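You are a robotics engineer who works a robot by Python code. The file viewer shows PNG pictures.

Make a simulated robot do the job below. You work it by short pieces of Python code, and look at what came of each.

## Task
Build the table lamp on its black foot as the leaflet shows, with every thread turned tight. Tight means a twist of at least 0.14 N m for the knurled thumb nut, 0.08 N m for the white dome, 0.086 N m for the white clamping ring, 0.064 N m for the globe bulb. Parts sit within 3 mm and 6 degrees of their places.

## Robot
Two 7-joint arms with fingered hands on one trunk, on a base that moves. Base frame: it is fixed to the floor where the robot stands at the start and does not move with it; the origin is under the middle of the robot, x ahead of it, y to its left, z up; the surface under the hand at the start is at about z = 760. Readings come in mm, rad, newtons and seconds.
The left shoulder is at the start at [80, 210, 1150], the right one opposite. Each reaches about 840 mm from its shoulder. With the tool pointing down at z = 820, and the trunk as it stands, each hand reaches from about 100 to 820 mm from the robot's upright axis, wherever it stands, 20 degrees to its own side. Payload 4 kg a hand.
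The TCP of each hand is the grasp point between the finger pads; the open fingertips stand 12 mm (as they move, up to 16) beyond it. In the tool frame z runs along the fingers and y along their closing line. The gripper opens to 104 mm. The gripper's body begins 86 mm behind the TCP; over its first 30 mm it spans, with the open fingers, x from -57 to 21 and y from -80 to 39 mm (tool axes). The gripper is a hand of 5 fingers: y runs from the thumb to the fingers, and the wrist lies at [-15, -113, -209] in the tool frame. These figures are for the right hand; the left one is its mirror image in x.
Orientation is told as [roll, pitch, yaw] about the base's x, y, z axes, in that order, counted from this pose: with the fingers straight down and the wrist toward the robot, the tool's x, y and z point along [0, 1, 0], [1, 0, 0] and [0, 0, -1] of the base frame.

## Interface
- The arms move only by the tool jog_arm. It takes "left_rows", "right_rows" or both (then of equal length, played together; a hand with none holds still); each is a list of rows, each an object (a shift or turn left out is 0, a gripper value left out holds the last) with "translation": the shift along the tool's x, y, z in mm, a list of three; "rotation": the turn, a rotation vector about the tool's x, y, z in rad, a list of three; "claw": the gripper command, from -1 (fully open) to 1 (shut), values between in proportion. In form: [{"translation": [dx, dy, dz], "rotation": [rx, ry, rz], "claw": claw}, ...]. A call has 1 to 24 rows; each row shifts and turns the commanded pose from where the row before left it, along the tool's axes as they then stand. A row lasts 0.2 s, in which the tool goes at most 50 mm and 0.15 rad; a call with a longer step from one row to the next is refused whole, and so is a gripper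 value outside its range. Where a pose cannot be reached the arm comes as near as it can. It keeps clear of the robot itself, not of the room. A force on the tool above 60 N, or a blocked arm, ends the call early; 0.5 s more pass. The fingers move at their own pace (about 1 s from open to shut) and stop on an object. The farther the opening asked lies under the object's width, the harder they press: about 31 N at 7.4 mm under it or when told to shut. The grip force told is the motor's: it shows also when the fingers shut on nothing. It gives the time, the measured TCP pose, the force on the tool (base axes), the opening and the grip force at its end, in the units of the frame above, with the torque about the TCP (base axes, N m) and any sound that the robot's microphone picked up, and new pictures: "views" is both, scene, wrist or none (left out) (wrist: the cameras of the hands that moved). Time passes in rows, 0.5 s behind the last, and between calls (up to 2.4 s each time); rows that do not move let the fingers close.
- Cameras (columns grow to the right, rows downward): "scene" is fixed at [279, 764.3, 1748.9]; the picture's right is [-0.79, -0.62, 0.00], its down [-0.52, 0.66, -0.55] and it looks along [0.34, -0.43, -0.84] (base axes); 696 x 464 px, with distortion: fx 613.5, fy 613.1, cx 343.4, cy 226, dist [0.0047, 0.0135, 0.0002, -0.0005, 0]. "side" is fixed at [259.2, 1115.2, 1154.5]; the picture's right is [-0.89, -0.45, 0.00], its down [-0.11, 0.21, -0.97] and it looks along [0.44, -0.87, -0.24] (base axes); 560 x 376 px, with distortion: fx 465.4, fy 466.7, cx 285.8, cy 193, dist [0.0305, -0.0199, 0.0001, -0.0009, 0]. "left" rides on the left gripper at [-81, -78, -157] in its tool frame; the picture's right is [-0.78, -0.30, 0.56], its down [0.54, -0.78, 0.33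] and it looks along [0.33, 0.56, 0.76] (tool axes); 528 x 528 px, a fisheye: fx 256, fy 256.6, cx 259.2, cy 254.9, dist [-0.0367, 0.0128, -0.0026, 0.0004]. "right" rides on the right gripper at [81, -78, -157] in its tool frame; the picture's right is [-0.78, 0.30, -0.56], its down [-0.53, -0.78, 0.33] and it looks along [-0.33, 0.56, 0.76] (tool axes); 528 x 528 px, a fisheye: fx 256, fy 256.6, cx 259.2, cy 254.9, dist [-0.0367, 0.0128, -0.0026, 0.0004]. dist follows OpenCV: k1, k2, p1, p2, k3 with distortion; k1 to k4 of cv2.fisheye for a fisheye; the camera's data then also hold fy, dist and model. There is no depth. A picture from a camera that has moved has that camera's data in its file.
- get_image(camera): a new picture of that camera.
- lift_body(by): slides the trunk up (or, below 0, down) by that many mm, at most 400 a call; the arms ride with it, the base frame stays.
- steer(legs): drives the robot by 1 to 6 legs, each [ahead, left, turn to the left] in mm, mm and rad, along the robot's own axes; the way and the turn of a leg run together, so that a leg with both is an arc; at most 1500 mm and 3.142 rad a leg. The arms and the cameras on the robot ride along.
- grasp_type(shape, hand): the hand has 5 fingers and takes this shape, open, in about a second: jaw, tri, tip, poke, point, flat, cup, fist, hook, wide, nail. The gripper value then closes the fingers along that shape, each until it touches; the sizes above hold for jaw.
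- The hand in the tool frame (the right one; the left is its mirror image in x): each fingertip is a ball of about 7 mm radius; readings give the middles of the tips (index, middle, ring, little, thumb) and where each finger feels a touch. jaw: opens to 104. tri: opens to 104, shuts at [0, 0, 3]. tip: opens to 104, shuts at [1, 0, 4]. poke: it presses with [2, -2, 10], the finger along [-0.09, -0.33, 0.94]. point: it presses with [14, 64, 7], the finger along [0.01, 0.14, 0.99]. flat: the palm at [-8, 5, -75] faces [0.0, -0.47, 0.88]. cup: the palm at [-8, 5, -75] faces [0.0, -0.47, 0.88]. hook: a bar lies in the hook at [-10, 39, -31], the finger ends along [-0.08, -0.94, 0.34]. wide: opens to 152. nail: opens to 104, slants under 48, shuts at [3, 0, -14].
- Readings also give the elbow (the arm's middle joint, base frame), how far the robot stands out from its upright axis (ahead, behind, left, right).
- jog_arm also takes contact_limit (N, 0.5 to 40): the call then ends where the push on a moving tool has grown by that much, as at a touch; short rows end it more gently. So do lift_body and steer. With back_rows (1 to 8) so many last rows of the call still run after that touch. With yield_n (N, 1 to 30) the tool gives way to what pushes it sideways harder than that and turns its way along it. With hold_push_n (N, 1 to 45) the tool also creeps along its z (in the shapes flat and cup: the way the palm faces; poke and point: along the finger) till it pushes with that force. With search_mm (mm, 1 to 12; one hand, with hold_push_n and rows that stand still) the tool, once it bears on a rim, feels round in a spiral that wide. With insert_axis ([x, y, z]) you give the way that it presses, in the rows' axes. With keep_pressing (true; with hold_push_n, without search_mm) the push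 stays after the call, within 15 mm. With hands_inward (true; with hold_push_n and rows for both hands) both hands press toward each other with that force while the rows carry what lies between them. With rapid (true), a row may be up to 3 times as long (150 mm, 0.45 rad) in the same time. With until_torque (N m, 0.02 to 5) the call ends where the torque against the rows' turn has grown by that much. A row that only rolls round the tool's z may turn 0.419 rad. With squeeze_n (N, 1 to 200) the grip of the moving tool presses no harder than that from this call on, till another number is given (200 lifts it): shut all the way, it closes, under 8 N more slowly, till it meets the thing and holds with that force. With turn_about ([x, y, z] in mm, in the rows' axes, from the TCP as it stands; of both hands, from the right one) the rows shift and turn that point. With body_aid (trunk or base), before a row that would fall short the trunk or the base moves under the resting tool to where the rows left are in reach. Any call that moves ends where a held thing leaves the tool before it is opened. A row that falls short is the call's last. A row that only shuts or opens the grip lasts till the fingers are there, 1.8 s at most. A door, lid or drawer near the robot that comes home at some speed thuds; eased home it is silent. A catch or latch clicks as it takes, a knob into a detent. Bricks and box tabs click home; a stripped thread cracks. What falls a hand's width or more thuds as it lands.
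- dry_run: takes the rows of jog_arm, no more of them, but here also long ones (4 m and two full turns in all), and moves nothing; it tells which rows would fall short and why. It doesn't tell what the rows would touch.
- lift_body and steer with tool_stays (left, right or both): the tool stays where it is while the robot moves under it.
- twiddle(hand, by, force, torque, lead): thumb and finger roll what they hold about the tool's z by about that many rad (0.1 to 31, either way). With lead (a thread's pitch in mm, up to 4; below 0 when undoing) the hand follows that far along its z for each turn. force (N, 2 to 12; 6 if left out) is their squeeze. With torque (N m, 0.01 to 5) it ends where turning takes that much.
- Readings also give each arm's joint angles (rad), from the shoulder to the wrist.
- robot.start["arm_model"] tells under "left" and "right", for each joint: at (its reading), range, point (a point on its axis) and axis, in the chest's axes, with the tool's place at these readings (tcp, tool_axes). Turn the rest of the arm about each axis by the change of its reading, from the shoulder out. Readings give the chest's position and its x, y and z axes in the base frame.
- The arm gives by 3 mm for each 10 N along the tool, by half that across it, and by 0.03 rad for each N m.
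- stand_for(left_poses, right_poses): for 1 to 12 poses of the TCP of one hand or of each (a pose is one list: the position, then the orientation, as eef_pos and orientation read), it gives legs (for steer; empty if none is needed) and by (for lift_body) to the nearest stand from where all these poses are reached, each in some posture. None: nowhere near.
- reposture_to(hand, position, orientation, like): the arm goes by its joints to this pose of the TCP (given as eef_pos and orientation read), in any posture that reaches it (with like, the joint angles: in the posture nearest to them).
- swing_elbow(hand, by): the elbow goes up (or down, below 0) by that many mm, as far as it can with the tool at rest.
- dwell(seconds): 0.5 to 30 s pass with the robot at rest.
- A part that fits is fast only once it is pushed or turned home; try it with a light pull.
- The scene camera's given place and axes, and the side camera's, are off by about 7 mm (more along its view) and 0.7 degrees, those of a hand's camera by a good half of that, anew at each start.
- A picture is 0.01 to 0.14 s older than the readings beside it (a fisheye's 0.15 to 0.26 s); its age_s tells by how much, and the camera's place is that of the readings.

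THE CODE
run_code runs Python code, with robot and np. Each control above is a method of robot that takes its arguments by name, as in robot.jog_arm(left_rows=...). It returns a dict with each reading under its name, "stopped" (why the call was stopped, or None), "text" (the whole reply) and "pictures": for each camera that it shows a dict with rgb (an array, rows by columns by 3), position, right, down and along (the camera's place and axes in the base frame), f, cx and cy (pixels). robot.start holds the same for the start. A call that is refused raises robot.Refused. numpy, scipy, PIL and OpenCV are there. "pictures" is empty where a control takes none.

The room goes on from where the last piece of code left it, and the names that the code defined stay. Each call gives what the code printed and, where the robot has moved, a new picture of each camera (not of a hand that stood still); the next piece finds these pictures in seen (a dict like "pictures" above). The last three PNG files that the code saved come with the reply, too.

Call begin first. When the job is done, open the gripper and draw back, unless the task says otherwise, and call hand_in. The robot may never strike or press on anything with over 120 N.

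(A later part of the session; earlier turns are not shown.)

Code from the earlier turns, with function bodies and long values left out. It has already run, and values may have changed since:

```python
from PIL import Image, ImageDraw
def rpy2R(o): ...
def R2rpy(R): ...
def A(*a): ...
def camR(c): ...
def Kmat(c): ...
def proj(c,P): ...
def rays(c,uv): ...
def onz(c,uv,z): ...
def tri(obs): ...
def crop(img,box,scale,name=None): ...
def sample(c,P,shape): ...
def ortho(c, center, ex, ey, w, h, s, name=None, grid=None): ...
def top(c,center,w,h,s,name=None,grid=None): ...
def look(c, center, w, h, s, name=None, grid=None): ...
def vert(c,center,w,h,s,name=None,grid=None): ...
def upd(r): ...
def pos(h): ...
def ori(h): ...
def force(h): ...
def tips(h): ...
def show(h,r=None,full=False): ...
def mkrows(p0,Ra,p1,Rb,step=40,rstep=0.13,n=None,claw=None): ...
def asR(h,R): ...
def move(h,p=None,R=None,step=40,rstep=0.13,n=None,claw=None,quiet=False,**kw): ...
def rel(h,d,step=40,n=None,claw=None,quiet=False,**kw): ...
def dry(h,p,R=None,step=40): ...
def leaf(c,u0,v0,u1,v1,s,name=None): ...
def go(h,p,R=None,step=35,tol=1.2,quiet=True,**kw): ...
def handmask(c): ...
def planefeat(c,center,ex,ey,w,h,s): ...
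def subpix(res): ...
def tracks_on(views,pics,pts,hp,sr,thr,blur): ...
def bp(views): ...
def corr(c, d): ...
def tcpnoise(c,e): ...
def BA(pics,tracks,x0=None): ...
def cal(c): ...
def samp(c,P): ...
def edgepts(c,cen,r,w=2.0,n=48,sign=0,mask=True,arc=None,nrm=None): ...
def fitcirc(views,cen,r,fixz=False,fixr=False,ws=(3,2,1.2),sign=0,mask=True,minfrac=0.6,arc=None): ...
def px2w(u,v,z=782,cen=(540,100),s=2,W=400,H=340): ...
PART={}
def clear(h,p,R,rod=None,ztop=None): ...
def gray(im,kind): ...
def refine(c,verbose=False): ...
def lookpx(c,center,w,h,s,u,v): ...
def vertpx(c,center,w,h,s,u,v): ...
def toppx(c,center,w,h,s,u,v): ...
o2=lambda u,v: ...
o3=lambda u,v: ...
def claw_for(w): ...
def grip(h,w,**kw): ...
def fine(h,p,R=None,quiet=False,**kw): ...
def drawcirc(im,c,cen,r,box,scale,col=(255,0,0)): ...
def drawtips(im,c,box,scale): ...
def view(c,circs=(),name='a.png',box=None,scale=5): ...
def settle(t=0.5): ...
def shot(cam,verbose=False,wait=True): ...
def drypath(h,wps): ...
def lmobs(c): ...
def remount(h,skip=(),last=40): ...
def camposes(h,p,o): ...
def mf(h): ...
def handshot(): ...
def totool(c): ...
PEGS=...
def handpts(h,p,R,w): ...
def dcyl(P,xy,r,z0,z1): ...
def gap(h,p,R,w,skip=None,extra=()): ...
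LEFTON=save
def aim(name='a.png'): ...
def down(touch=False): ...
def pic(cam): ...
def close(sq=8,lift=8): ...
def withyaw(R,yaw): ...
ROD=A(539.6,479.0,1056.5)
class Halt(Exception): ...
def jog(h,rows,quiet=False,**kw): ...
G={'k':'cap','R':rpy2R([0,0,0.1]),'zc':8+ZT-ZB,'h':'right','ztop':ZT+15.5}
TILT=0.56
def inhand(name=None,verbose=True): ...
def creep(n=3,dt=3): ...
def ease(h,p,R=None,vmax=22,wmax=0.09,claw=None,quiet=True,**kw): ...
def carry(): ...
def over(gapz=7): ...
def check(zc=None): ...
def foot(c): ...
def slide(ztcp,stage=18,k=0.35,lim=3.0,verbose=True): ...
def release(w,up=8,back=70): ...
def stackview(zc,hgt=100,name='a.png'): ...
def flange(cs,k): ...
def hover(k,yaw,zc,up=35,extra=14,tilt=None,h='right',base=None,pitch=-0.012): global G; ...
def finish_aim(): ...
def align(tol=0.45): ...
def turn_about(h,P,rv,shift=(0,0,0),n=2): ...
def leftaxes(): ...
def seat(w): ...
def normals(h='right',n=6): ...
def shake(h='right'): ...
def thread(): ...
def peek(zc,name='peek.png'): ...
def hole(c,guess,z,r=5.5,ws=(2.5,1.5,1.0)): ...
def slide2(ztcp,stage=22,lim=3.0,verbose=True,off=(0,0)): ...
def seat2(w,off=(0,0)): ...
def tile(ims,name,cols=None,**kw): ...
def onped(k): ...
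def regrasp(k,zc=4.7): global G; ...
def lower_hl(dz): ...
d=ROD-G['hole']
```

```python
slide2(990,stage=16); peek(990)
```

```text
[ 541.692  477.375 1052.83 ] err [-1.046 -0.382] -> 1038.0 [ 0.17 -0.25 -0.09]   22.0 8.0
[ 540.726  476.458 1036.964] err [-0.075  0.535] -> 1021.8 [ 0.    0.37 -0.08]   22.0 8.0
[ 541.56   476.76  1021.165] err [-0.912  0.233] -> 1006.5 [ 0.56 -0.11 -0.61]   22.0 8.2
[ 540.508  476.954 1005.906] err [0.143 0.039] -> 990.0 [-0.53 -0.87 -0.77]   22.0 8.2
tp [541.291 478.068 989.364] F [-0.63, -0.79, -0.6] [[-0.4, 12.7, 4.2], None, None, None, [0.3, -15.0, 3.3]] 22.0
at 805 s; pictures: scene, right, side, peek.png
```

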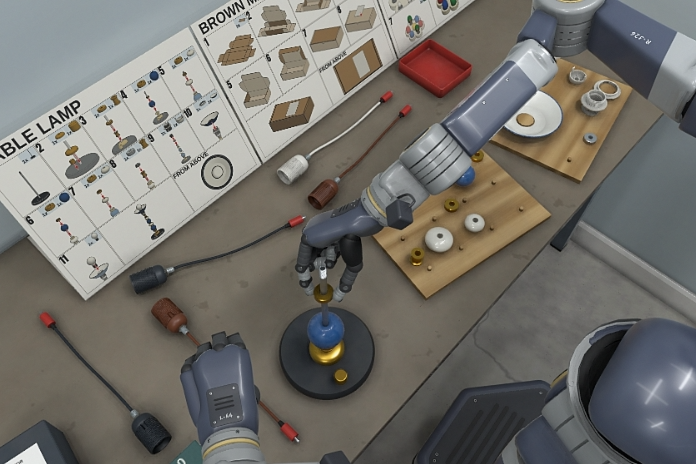

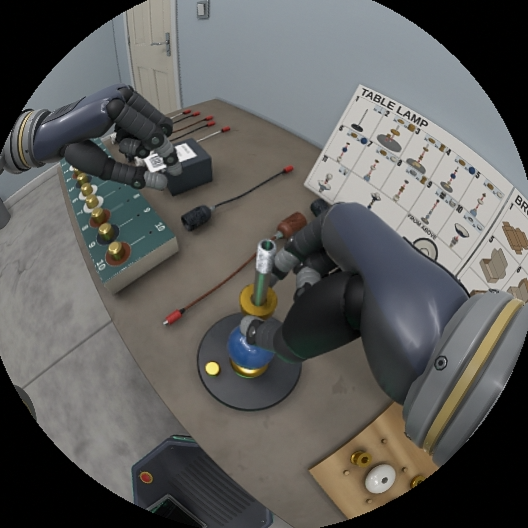

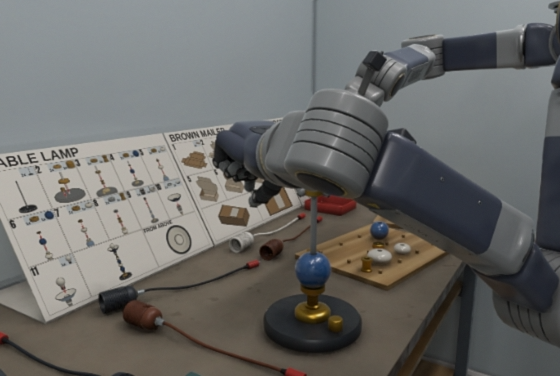

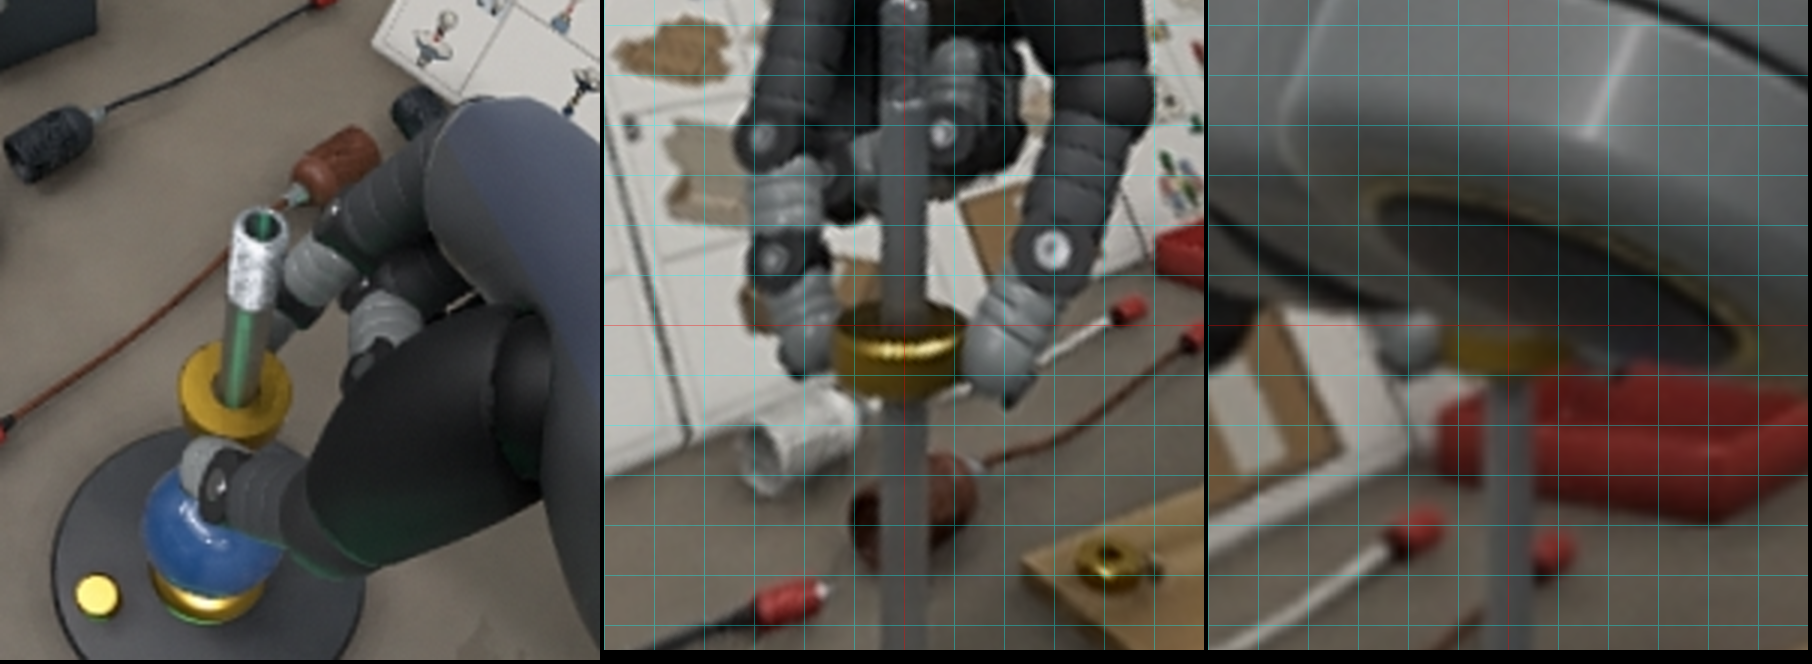

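```python
ok=seat2(46)
```

```text
[541.288 478.064 989.365] err [-0.643 -1.071] -> 968.0 [ 0.24 -0.29 -0.32]   22.0 7.5
[540.814 476.953 968.614] err [-0.165  0.039] -> 944.8 [ 0.09  0.18 -0.37]   22.0 7.9
[540.996 477.385 945.761] err [-0.349 -0.392] -> 923.9 [ 0.02  0.19 -0.26]   22.0 7.7
[541.558 477.326 923.695] err [-0.912 -0.333] -> 903.1 [-0.13 -0.01 -0.53]   22.0 8.3
[540.638 477.4   902.573] err [ 0.01  -0.407] -> 898.8 [ 0.3   0.24 -0.11]   22.0 8.0
seat 894.7091513330734 [540.415 477.834 894.251] [ 0.76 -0.27  1.21]
right t 825.1 pos [539.7, 478.1, 891.8] rpy [0.559, -0.01, 0.448] F [-0.7, 1.1, -0.1] T [0.01, 0.02, -0.02] open 45.9 grip 0.1 stop None
    {'left_mean force': [-0.08, 0.03, 0.0], 'right_mean force': [0.43, -0.15, 0.34], "right joints allow a turn about the tool's z of": [2.443, -2.094]}
at 830 s; pictures: scene, right, side, a.png
```

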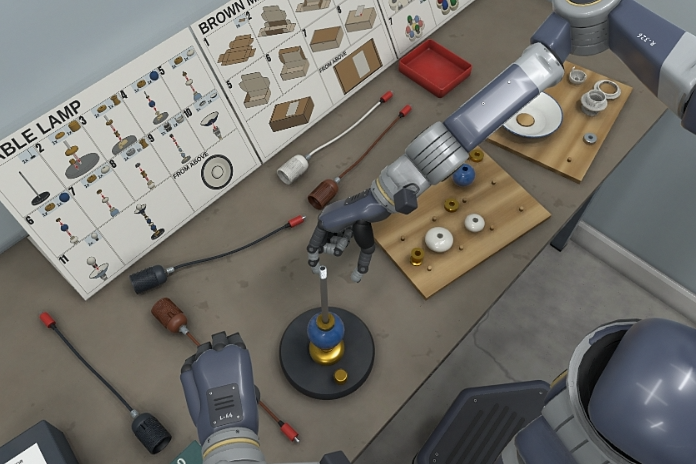

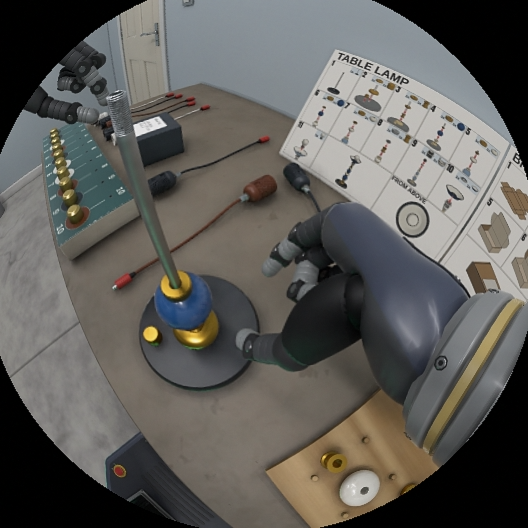

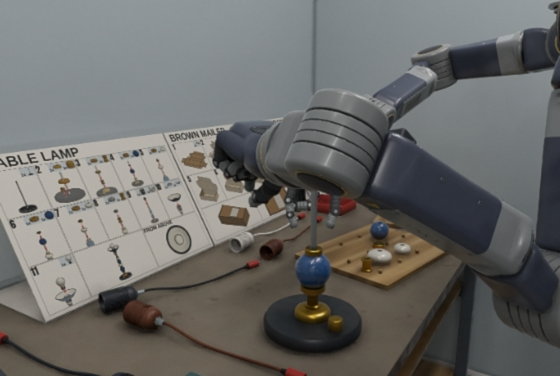

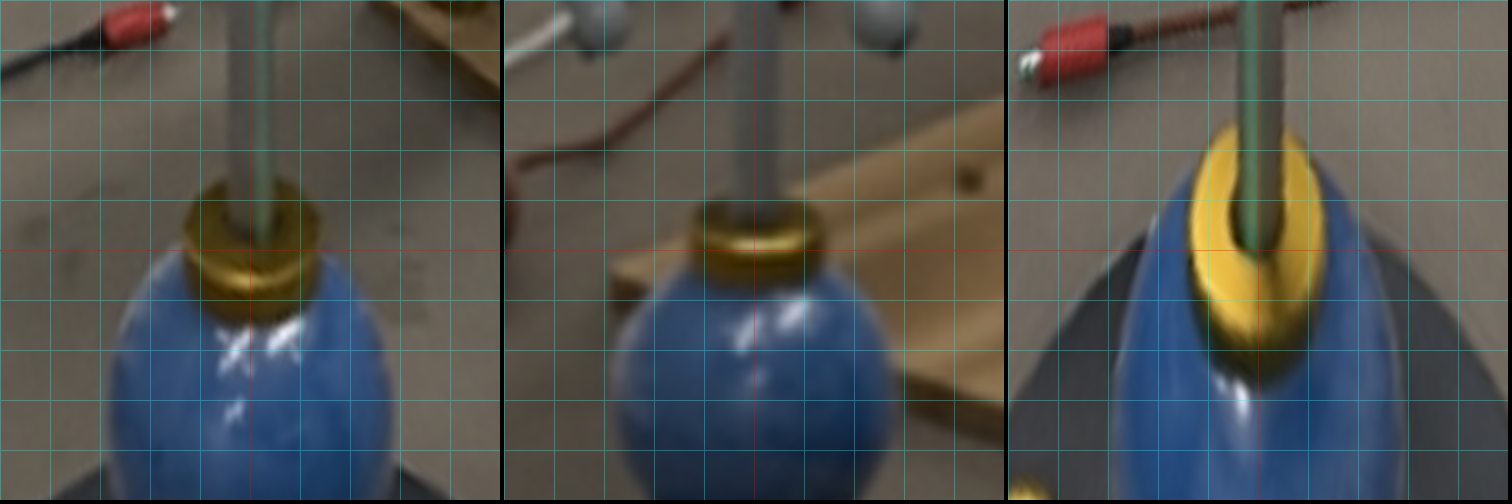

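```python
STACK=896.0
PEGS=list(PEGS)+[A(483.7,260.4),A(622.6,127.0)]
k='bigW'; print([(y,gap('right',A(*PART[k][:2],787),rpy2R([TILT,-0.012,y]),64,k)) for y in (-0.4,-0.15,0,0.2,0.45,0.7,0.9,1.1,1.3)])
```

```text
[(-0.4, (np.float64(6.9), 'smW')), (-0.15, (np.float64(10.8), 'smW')), (0, (np.float64(6.7), 'peg4')), (0.2, (np.float64(0.0), 'peg4')), (0.45, (np.float64(-4.1), 'peg4')), (0.7, (np.float64(1.0), 'peg4')), (0.9, (np.float64(6.7), 'sp1')), (1.1, (np.float64(0.7), 'sp1')), (1.3, (np.float64(-5.4), 'sp1'))]
at 830 s; pictures: none, as the robot has not moved
```

```python
c=hover('bigW',-0.15,12.3,up=35,extra=14); i1=Image.open('a.png').copy(); c=down(); finish_aim(); tile([i1,Image.open('a.png')],'a.png');
```

```text
gap (np.float64(9.9), 'smW')
right t 834.0 pos [512.5, 185.6, 821.6] rpy [0.553, -0.011, -0.149] F [-0.1, 0.4, 0.0] T [0.0, 0.03, 0.0] open 64.0 grip 0.1 stop None
    {"right joints allow a turn about the tool's z of": [2.269, -5.76]}
elbow [231.4, -169.6, 1055.2] q [1.335, 0.958, -2.283, 1.967, 0.019, -0.656, 1.745]
refine n 120 table 7 e [-0.08   0.771  1.037 -0.882  0.064  0.359] sd [0.107 0.202 0.275]
hole [512.579 186.914 797.7     5.593] 0.12 vs [512.996 187.222 797.754] to go [ -0.436  -1.019 -35.267] rot err [ 0.007 -0.002 -0.002]
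refine n 96 table 7 e [-0.284  0.537  0.151  0.439 -1.178  1.162] sd [0.121 0.227 0.275]
hole [512.656 186.94  797.7     5.534] 0.1 vs [512.996 187.222 797.754] to go [-0.165 -0.863 -4.292] rot err [ 0.007 -0.002 -0.002]
right t 838.4 pos [512.2, 185.4, 785.4] rpy [0.551, -0.012, -0.149] F [-0.1, 0.0, 0.3] T [0.02, 0.01, -0.03] open 64.0 grip 0.1 stop None
    {"right joints allow a turn about the tool's z of": [2.443, -5.585]}
refine n 95 table 7 e [-0.667 -0.632  0.651 -0.213 -0.477 -0.267] sd [0.121 0.223 0.263]
hole [512.448 187.016 797.7     5.433] 0.1 vs [512.996 187.222 797.754] to go [-0.21  -0.694  0.508] rot err [ 0.008 -0.001 -0.001]
refine n 93 table 6 e [-0.352  0.123  1.041  0.315 -0.157  0.25 ] sd [0.125 0.229 0.272]
hole [512.493 187.055 797.7     5.52 ] 0.1 vs [512.996 187.222 797.754] to go [-0.398 -1.583 -0.091] rot err [ 0.008 -0.001 -0.002]
at 840 s; pictures: scene, right, side, a.png
```

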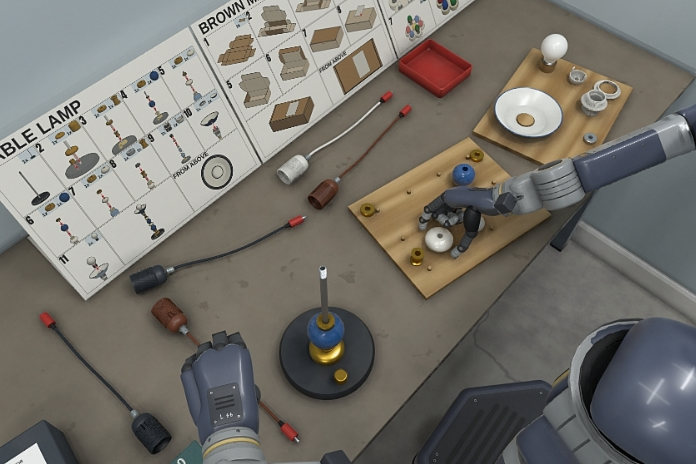

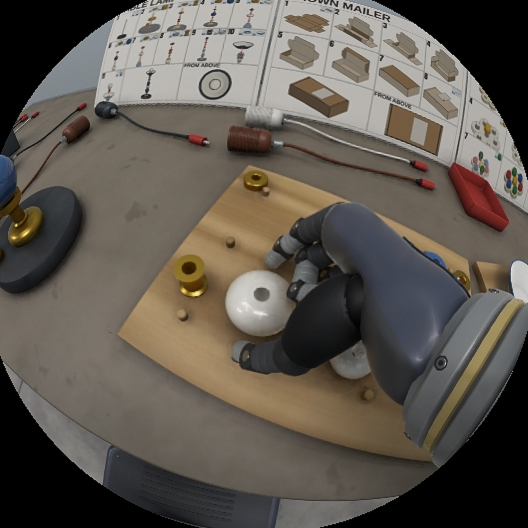

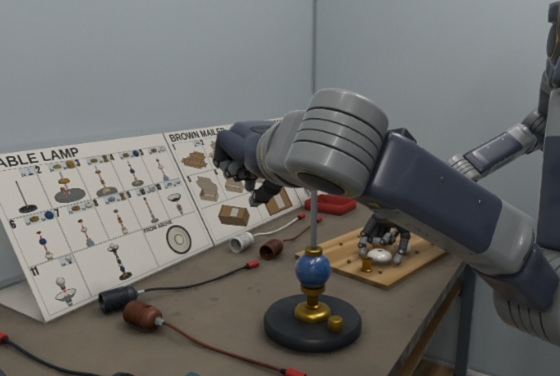

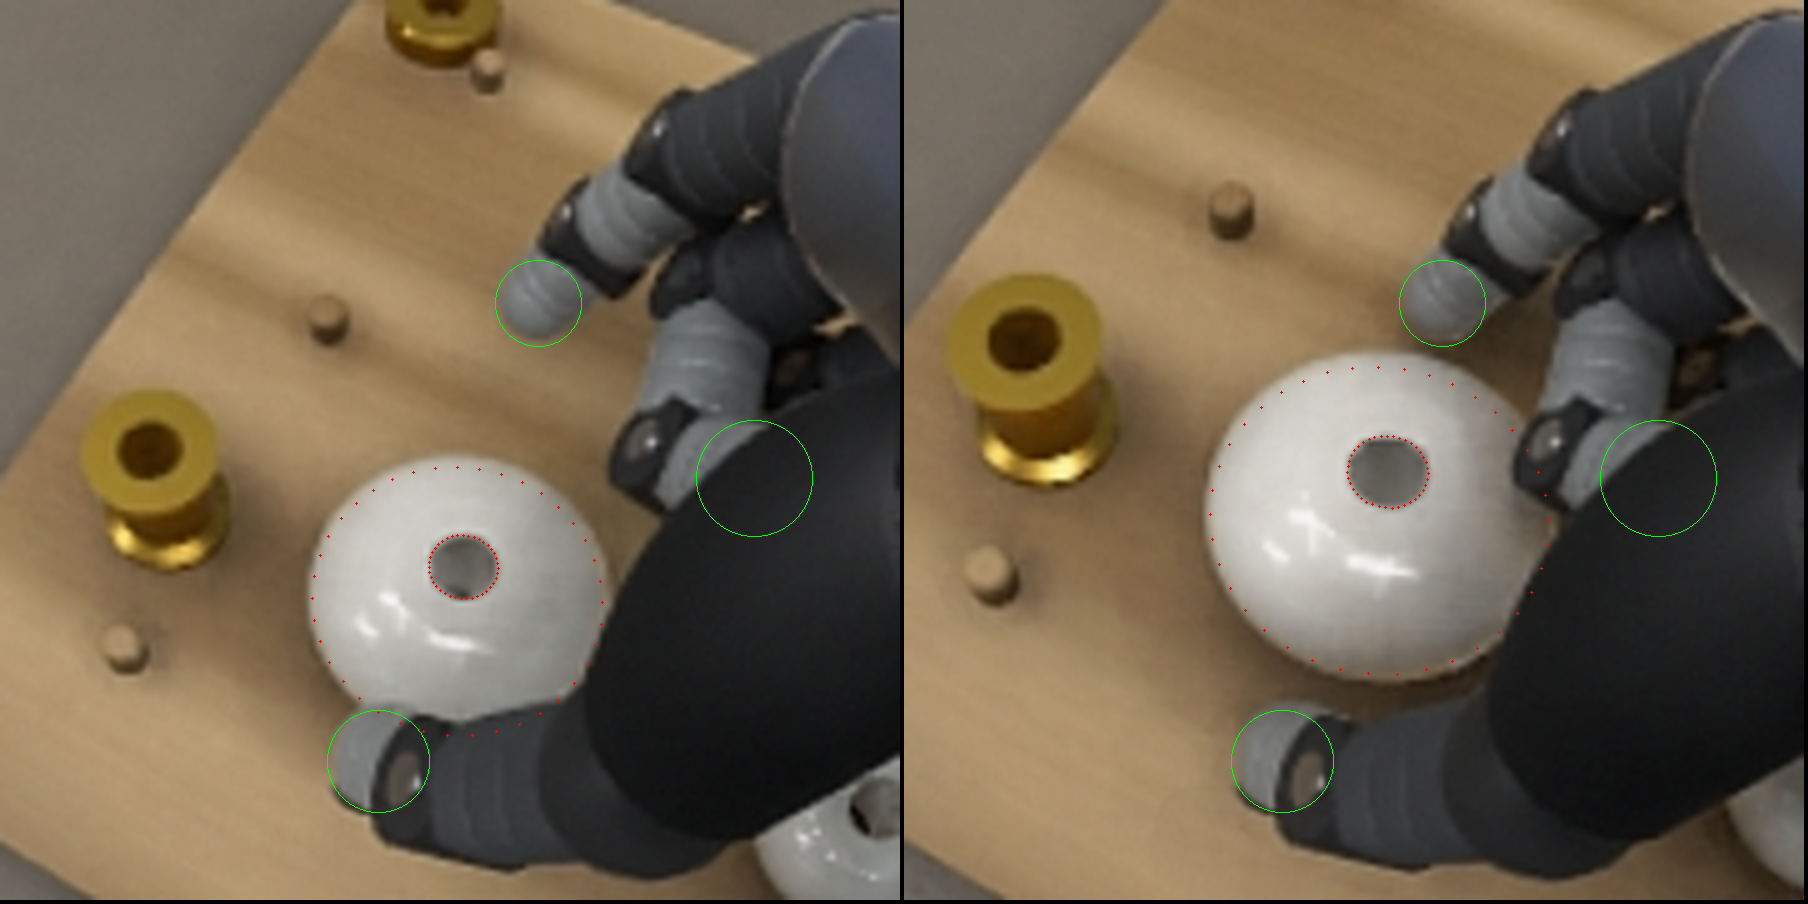

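```python
rel('right',[-0.3,-0.7,-0.4],n=1,quiet=True); aim()
close(sq=10,lift=5); normals(n=4); shake(); ims=creep(2,2)
```

```text
refine n 93 table 7 e [ 0.16  -0.338  0.58   0.011 -0.221  0.121] sd [0.125 0.229 0.276]
hole [512.554 186.952 797.7     5.443] 0.1 vs [512.996 187.222 797.754] to go [ 0.374 -0.547  0.381] rot err [ 0.008 -0.001 -0.001]
right t 842.1 pos [512.5, 184.3, 786.4] rpy [0.551, -0.011, -0.149] F [0.3, 0.6, 0.1] T [-0.02, -0.01, 0.01] open 44.1 grip 10.1 stop None
    {'left_mean force': [-0.07, -0.02, -0.01], 'right_mean force': [0.05, -0.08, 0.13], 'right_touch': [[0.5, 25.1, 2.2], None, None, None, [1.1, -25.3, 0.8]], "right joints allow a turn about the tool's z of": [2.443, -5.585]}
closed: hole local [ 7.174  0.29  -8.718] [512.438 186.84  797.7     5.516] [-0.3  -0.42  0.26] 9.8
lifted [511.6 183.8 790.8] [-0.12 -0.17 -0.21] 44.1 10.3 [[0.9, 24.9, 2.4], None, None, None, [0.6, -26.2, 0.5]]
t 845.3 in hand [ 7.168  0.316 -8.722] r 5.53 e 0.1 world [512.008 186.378 803.059] tp [511.595 184.895 791.871] open 44.1 10.1
touch [[1.1, 25.8, 2.1], [1.8, -26.2, 1.2]] tips [[0.6, 29.3, 4.1], [1.0, -29.7, 2.8]] contact minus centre, height [1.96 1.84]
    [-0.08, 0.11, -0.58] [[-0.1, 24.7, 2.1], None, None, None, [0.0, -26.3, 0.9]]
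t 851.4 in hand [ 6.491  0.997 -9.13 ] r 5.57 e 0.11 world [511.777 185.682 803.154] tp [510.807 185.08  791.966] open 42.7 9.5
    [0.1, 0.0, -0.63] [[0.0, 24.9, 2.6], None, None, None, [0.5, -26.0, 0.6]]
t 854.0 in hand [ 7.068  1.07  -8.773] r 5.56 e 0.1 world [511.948 186.364 803.217] tp [510.805 185.103 792.028] open 43.3 10.2
at 854 s; pictures: scene, right, side, a.png
```

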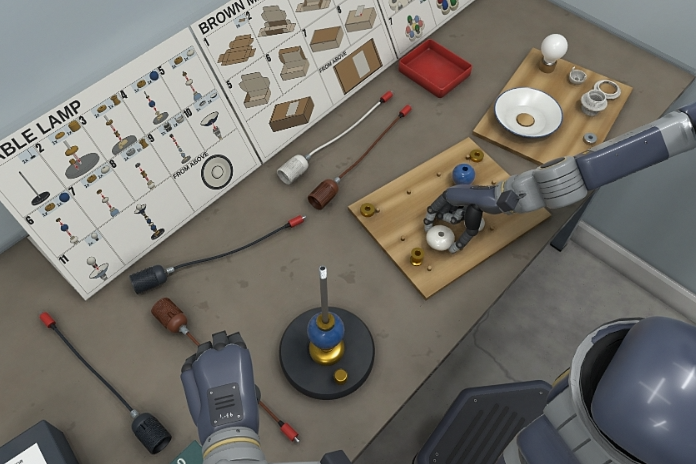

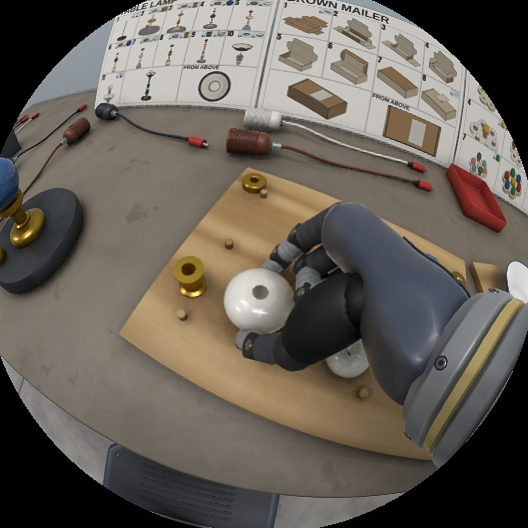

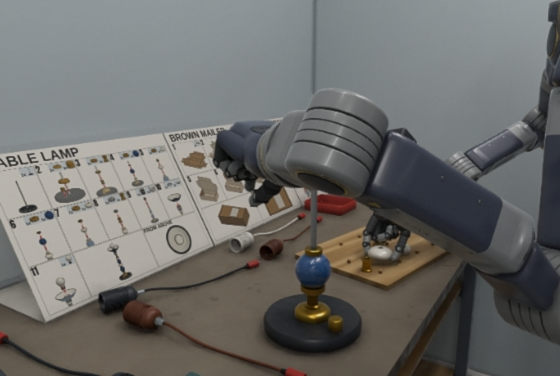

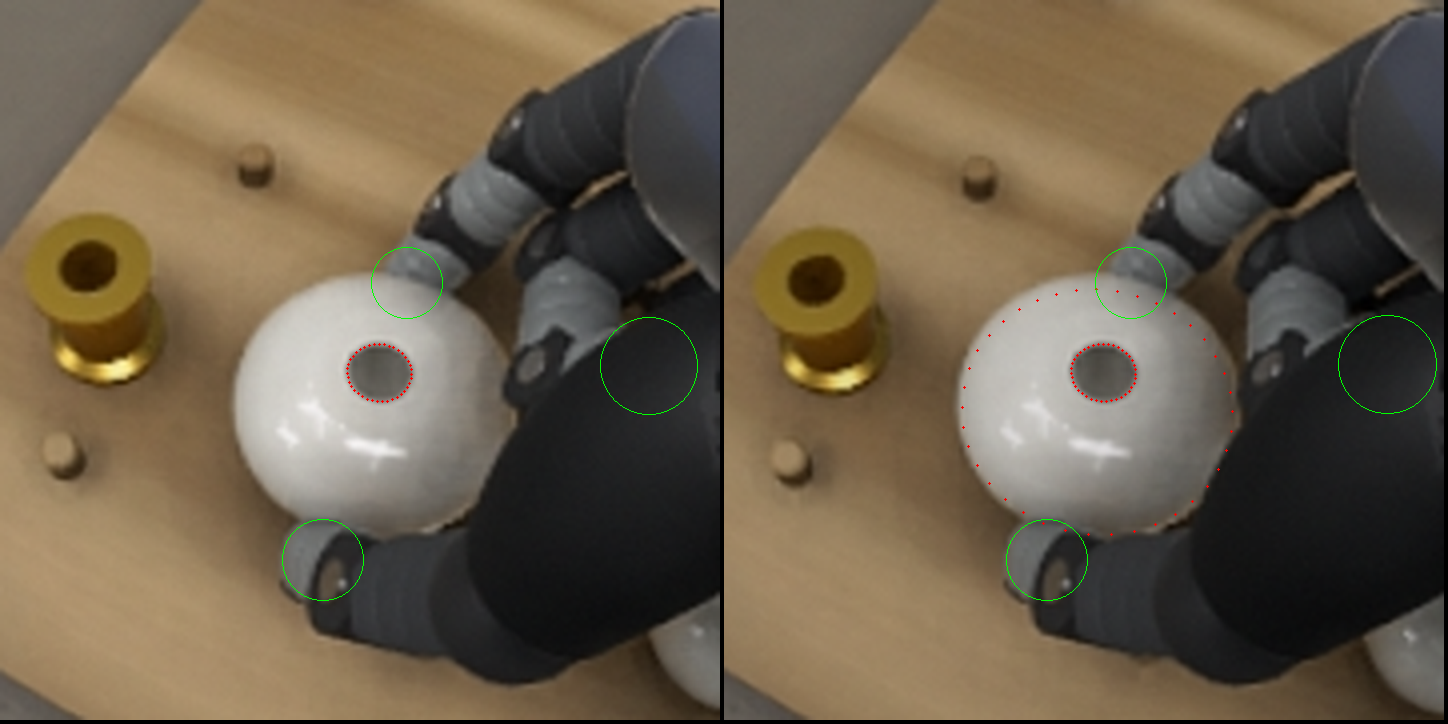

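```python
ims=creep(3,2.5); normals(n=4); shake(); ims=creep(1,1)
```

```text
[0.05, 0.05, -0.64] [[0.8, 25.2, 1.2], None, None, None, [1.6, -25.1, 0.8]]
t 857.0 in hand [ 7.525  0.868 -8.494] r 5.56 e 0.1 world [511.824 186.94  803.193] tp [510.803 185.119 792.005] open 43.2 9.5
    [0.05, 0.07, -0.79] [[1.1, 24.9, 1.6], None, None, None, [1.4, -25.8, 1.6]]
t 860.0 in hand [ 7.198  1.032 -8.694] r 5.56 e 0.1 world [511.898 186.522 803.217] tp [510.77  185.105 792.029] open 43.5 9.6
    [-0.05, 0.08, -0.62] [[1.4, 25.0, 0.9], None, None, None, [1.5, -25.3, 1.5]]
t 863.0 in hand [ 7.204  1.035 -8.69 ] r 5.57 e 0.11 world [511.984 186.477 803.177] tp [510.853 185.053 791.989] open 43.5 10.5
touch [[1.1, 24.8, 1.1], [1.4, -26.0, 1.0]] tips [[0.4, 28.7, 4.3], [-0.5, -30.7, 2.5]] contact minus centre, height [3.05 2.29]
    [0.12, -0.25, -0.64] [[1.0, 26.2, 0.8], None, None, None, [0.6, -25.9, 1.5]]
t 868.0 in hand [ 7.196  1.05  -8.695] r 5.56 e 0.11 world [513.015 186.808 803.014] tp [511.874 185.396 791.826] open 43.5 10.4
at 868 s; pictures: scene, side
```

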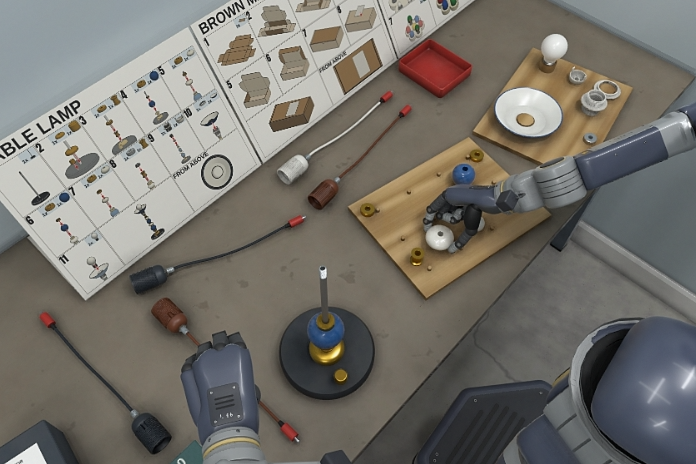

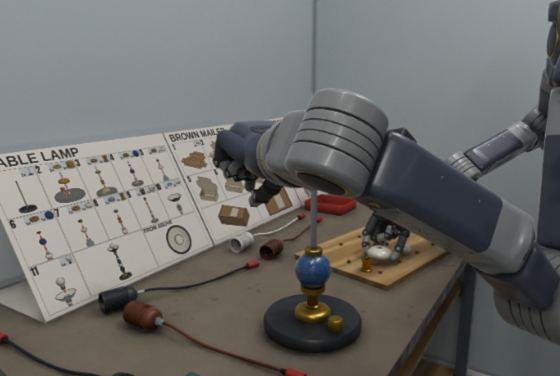

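```python
r=rel('right',[0,0,-7],step=0.8,contact_limit=1.8,quiet=True); c=shot('right'); print(c['tp'],mf('right'))
grip('right',62,quiet=True); PART['bigW'][:2]=(513,186.8); G['zc']=13.6; aim(); d=G['d']+A(0,0.8,0); rel('right',d,n=2,quiet=True); aim()
close(sq=8,lift=5); normals(n=5); shake(); ims=creep(2,2)
```

```text
right t 870.5 pos [511.8, 184.0, 785.1] rpy [0.551, -0.011, -0.149] F [-0.3, 0.0, -0.7] T [-0.02, 0.03, -0.01] open 43.7 grip 10.1 stop stopped in row 9 (right hand): the force on the tool changed by as much as was asked; the commanded pose now lies on the row's line, as far along as the tool got
    {'right_touch': [[0.9, 24.8, 1.2], None, None, None, [1.1, -26.0, 0.8]], "right joints allow a turn about the tool's z of": [2.443, -5.585], 'stopped in row 9 (right hand)': "the force on the tool changed by as much as was asked; the commanded pose now lies on the row's line, as far along as the tool got"}
[511.968 184.653 785.455] [ 0.17 -0.16 -0.55]
refine n 94 table 7 e [ 0.06   0.727  0.442 -0.567 -1.503 -0.227] sd [0.127 0.231 0.275]
hole [512.668 186.325 797.7     5.491] 0.09 vs [513.    186.8   797.754] to go [ 0.975 -0.229  2.893] rot err [ 0.007 -0.002 -0.002]
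refine n 98 table 7 e [ 0.65  -0.364 -0.338 -0.179 -0.658  1.843] sd [0.119 0.219 0.266]
hole [512.663 186.328 797.7     5.571] 0.1 vs [513.    186.8   797.754] to go [-1.248 -0.68  -0.529] rot err [ 0.008 -0.002 -0.002]
right t 876.4 pos [514.1, 184.9, 787.7] rpy [0.551, -0.012, -0.149] F [-0.5, 0.0, -0.6] T [0.02, -0.01, -0.03] open 45.3 grip 8.2 stop None
    {'left_mean force': [0.04, 0.12, -0.04], 'right_mean force': [-0.15, 0.0, 0.17], 'right_touch': [[-0.1, 24.8, 2.7], None, None, None, [-0.3, -27.1, 2.7]], "right joints allow a turn about the tool's z of": [2.443, -5.585]}
closed: hole local [ 5.49  -0.227 -7.532] [513.397 186.042 797.7     5.495] [ 0.14 -0.14 -0.19] 7.7
lifted [513.6 185.1 793.1] [-0.26  0.48 -0.82] 44.9 7.5 [[-0.3, 25.3, 2.7], None, None, None, [0.0, -26.8, 2.8]]
t 879.6 in hand [ 5.398 -0.718 -7.595] r 5.52 e 0.11 world [511.894 186.132 802.92 ] tp [512.616 185.406 793.631] open 44.9 7.6
touch [[0.2, 25.0, 2.6], [-0.0, -26.6, 3.0]] tips [[0.5, 28.4, 4.2], [-0.4, -32.1, 3.1]] contact minus centre, height [1.14 0.33]
    [-0.05, 0.02, -0.65] [[0.5, 24.7, 2.9], None, None, None, [-0.2, -27.4, 3.3]]
t 886.2 in hand [ 5.352 -0.454 -7.62 ] r 5.58 e 0.1 world [512.824 186.028 802.178] tp [513.296 185.392 792.888] open 45.3 8.1
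    [0.03, -0.15, -0.6] [[0.1, 25.7, 3.1], None, None, None, [0.0, -27.3, 3.3]]
t 888.7 in hand [ 5.351 -0.45  -7.621] r 5.58 e 0.15 world [512.805 186.05  802.141] tp [513.275 185.416 792.851] open 45.3 7.9
at 889 s; pictures: scene, side, a.png
```

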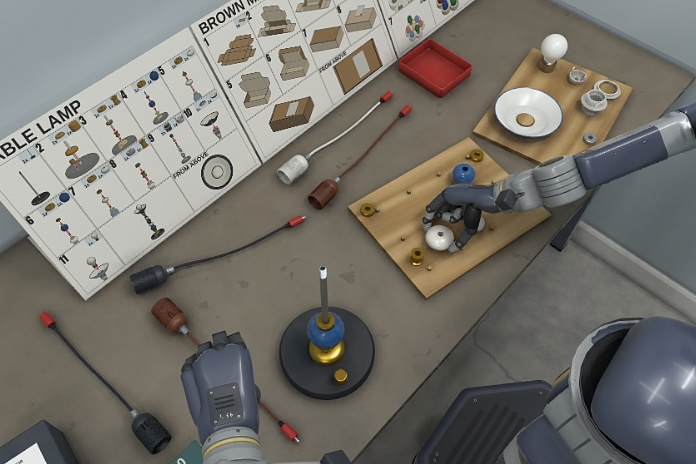

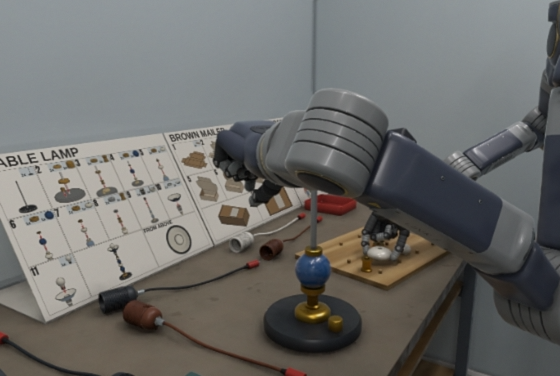

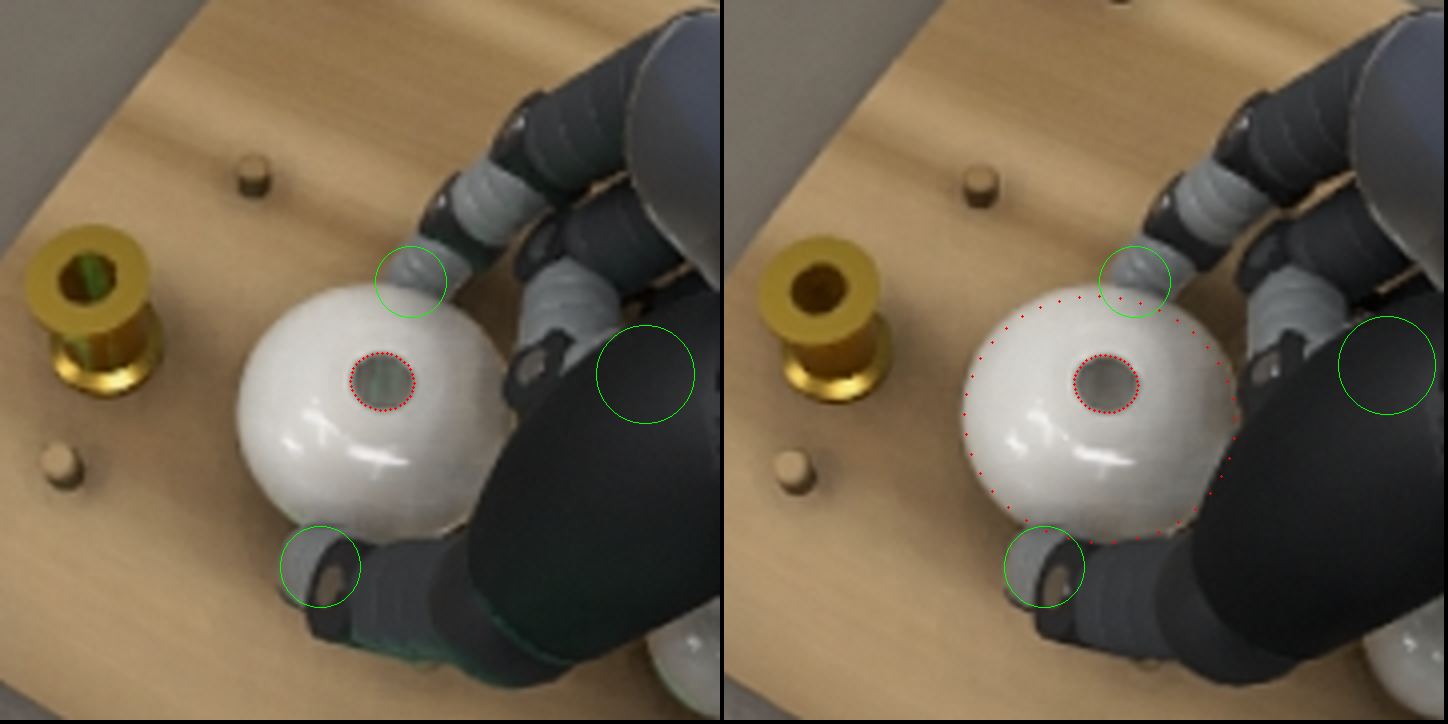

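```python
LEFTON.discard('bigW'); carry(); d=over(6); align()
```

```text
t 895.5 in hand [ 5.082 -0.587 -7.798] r 5.54 e 0.1 world [589.423 349.483 898.943] tp [590.167 349.69  889.649] open 45.3 8.4
t 899.8 in hand [ 5.094 -0.5   -7.784] r 5.47 e 0.15 world [ 570.082  389.19  1119.845] tp [ 570.667  389.29  1110.548] open 45.1 8.3
[434.8, -60.2, 1315.9]
right t 904.3 pos [540.7, 478.0, 1076.4] rpy [0.56, -0.011, 0.452] F [0.2, -0.2, -1.7] T [0.01, 0.01, 0.01] open 45.1 grip 7.8 stop None
    {'right_touch': [[-0.1, 25.4, 3.9], None, None, None, [-0.1, -26.5, 3.1]], "right joints allow a turn about the tool's z of": [2.269, -0.349]}
[471.4, 21.2, 1297.6]
t 904.8 in hand [ 5.09  -0.486 -7.786] r 5.51 e 0.15 world [ 541.265  478.013 1086.606] tp [ 541.851  478.101 1077.31 ] open 45.1 8.4
rod - bore [ -1.665   0.987 -30.106]
grid centre z 1060
foot [540.116 479.854 778.5    79.764] d [-1.482  1.264]
t 905.9 in hand [ 5.081 -0.476 -7.791] r 5.51 e 0.18 world [ 540.199  478.689 1086.446] tp [ 540.781  478.789 1077.151] open 45.1 7.5
rod - bore [ -0.599   0.311 -29.946]
grid centre z 1060
foot [540.342 479.162 778.5    79.733] d [-0.302  0.242]
at 906 s; pictures: scene, right, side, b.png, a.png
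```

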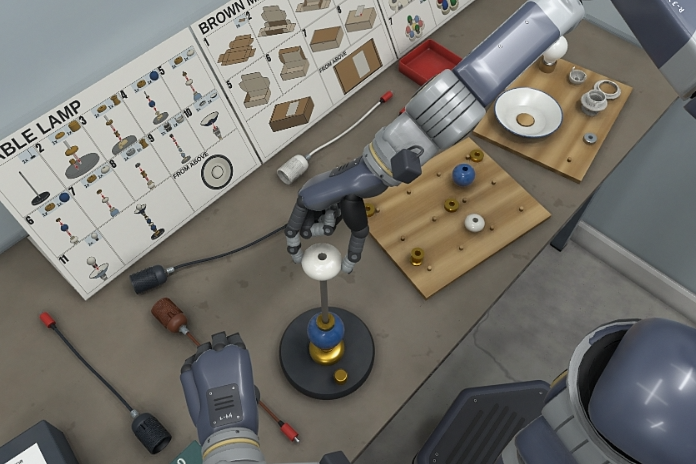

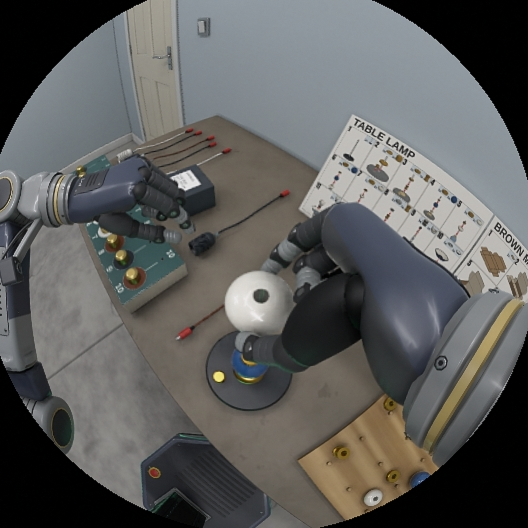

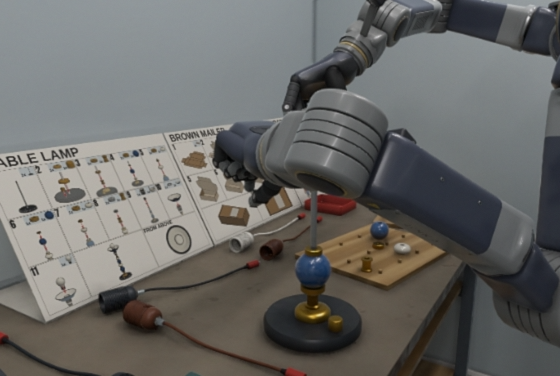

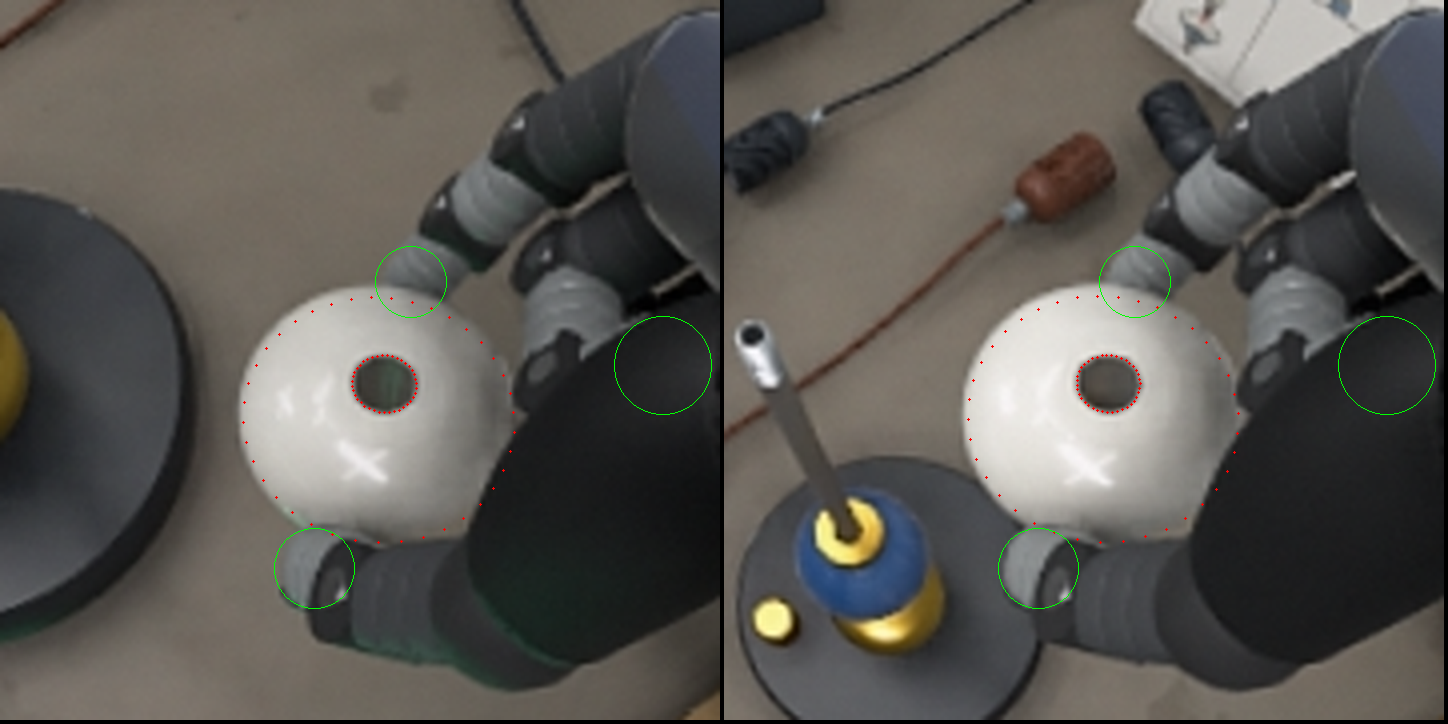

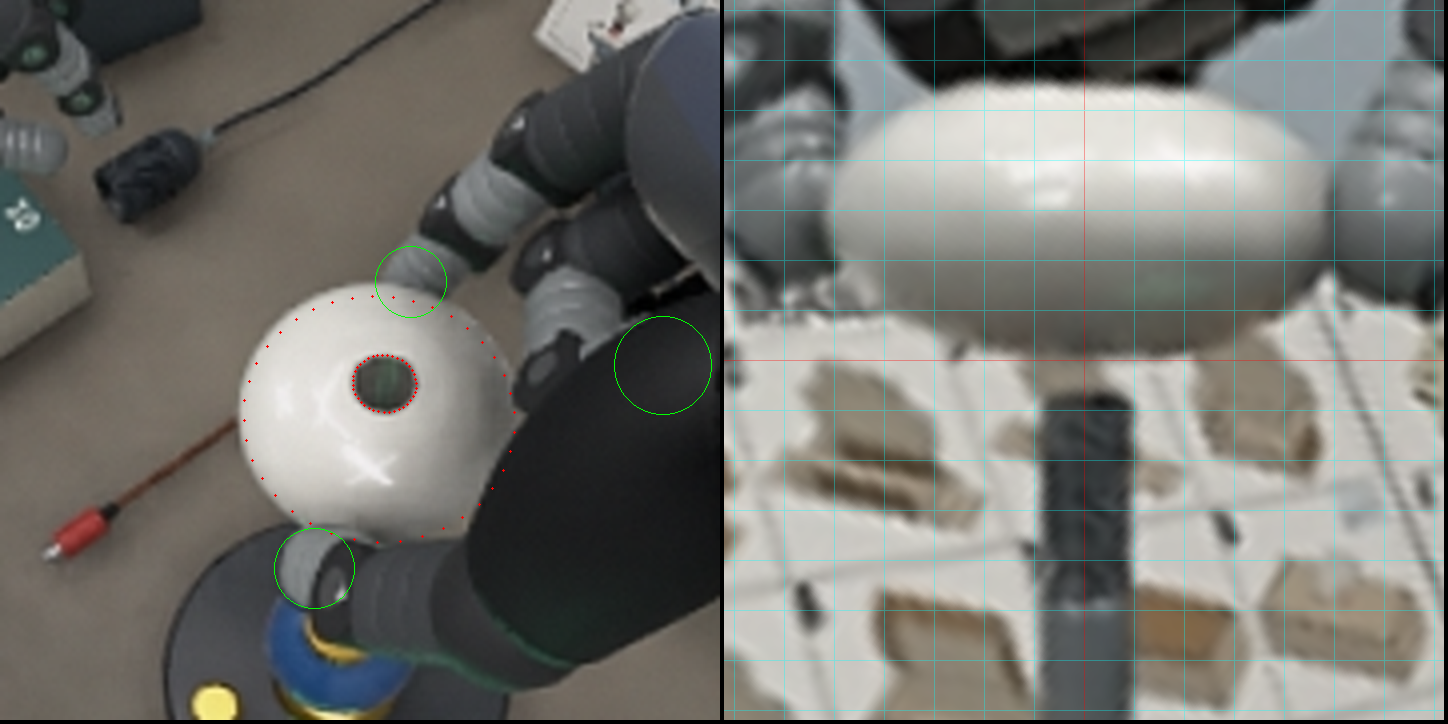

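```python
rel('right',[-0.5,0,-0.5],n=1,quiet=True); check(); went=thread()
G['cl']=G['loc']+G['c']['tR'].T@A(0,0,-13); print(G['cl'])
if went>10: slide2(1000,stage=18)
peek(1010)
```

```text
t 906.8 in hand [ 5.088 -0.487 -7.787] r 5.51 e 0.19 world [ 539.682  478.833 1085.55 ] tp [ 540.28   478.927 1076.255] open 45.1 8.0
rod - bore [ -0.082   0.167 -29.05 ]
grid centre z 1060
in by 15.6 [ 0.99 -1.47  0.08]
[-1.816 -0.615  3.227]
[ 539.418  479.373 1056.771] err [ 0.777 -0.279] -> 1051.8 [-0.03 -0.06 -0.33] stop  43.5 8.1
[ 540.064  479.256 1051.387] err [ 0.134 -0.164] -> 1034.6 [ 0.1   0.   -0.74]   43.5 8.0
[ 540.524  479.056 1034.908] err [-0.323  0.037] -> 1016.7 [-0.87 -0.33 -0.2 ]   42.4 7.6
[ 541.109  479.015 1016.098] err [-0.909  0.079] -> 1000.9 [-0.26 -0.02 -0.88]   42.4 8.3
tp [ 540.315  478.882 1000.997] F [-0.04, 0.1, -0.81] [[1.3, 22.4, 1.3], None, None, None, [1.4, -25.5, -0.3]] 42.4
at 923 s; pictures: scene, right, side, a.png, peek.png
```

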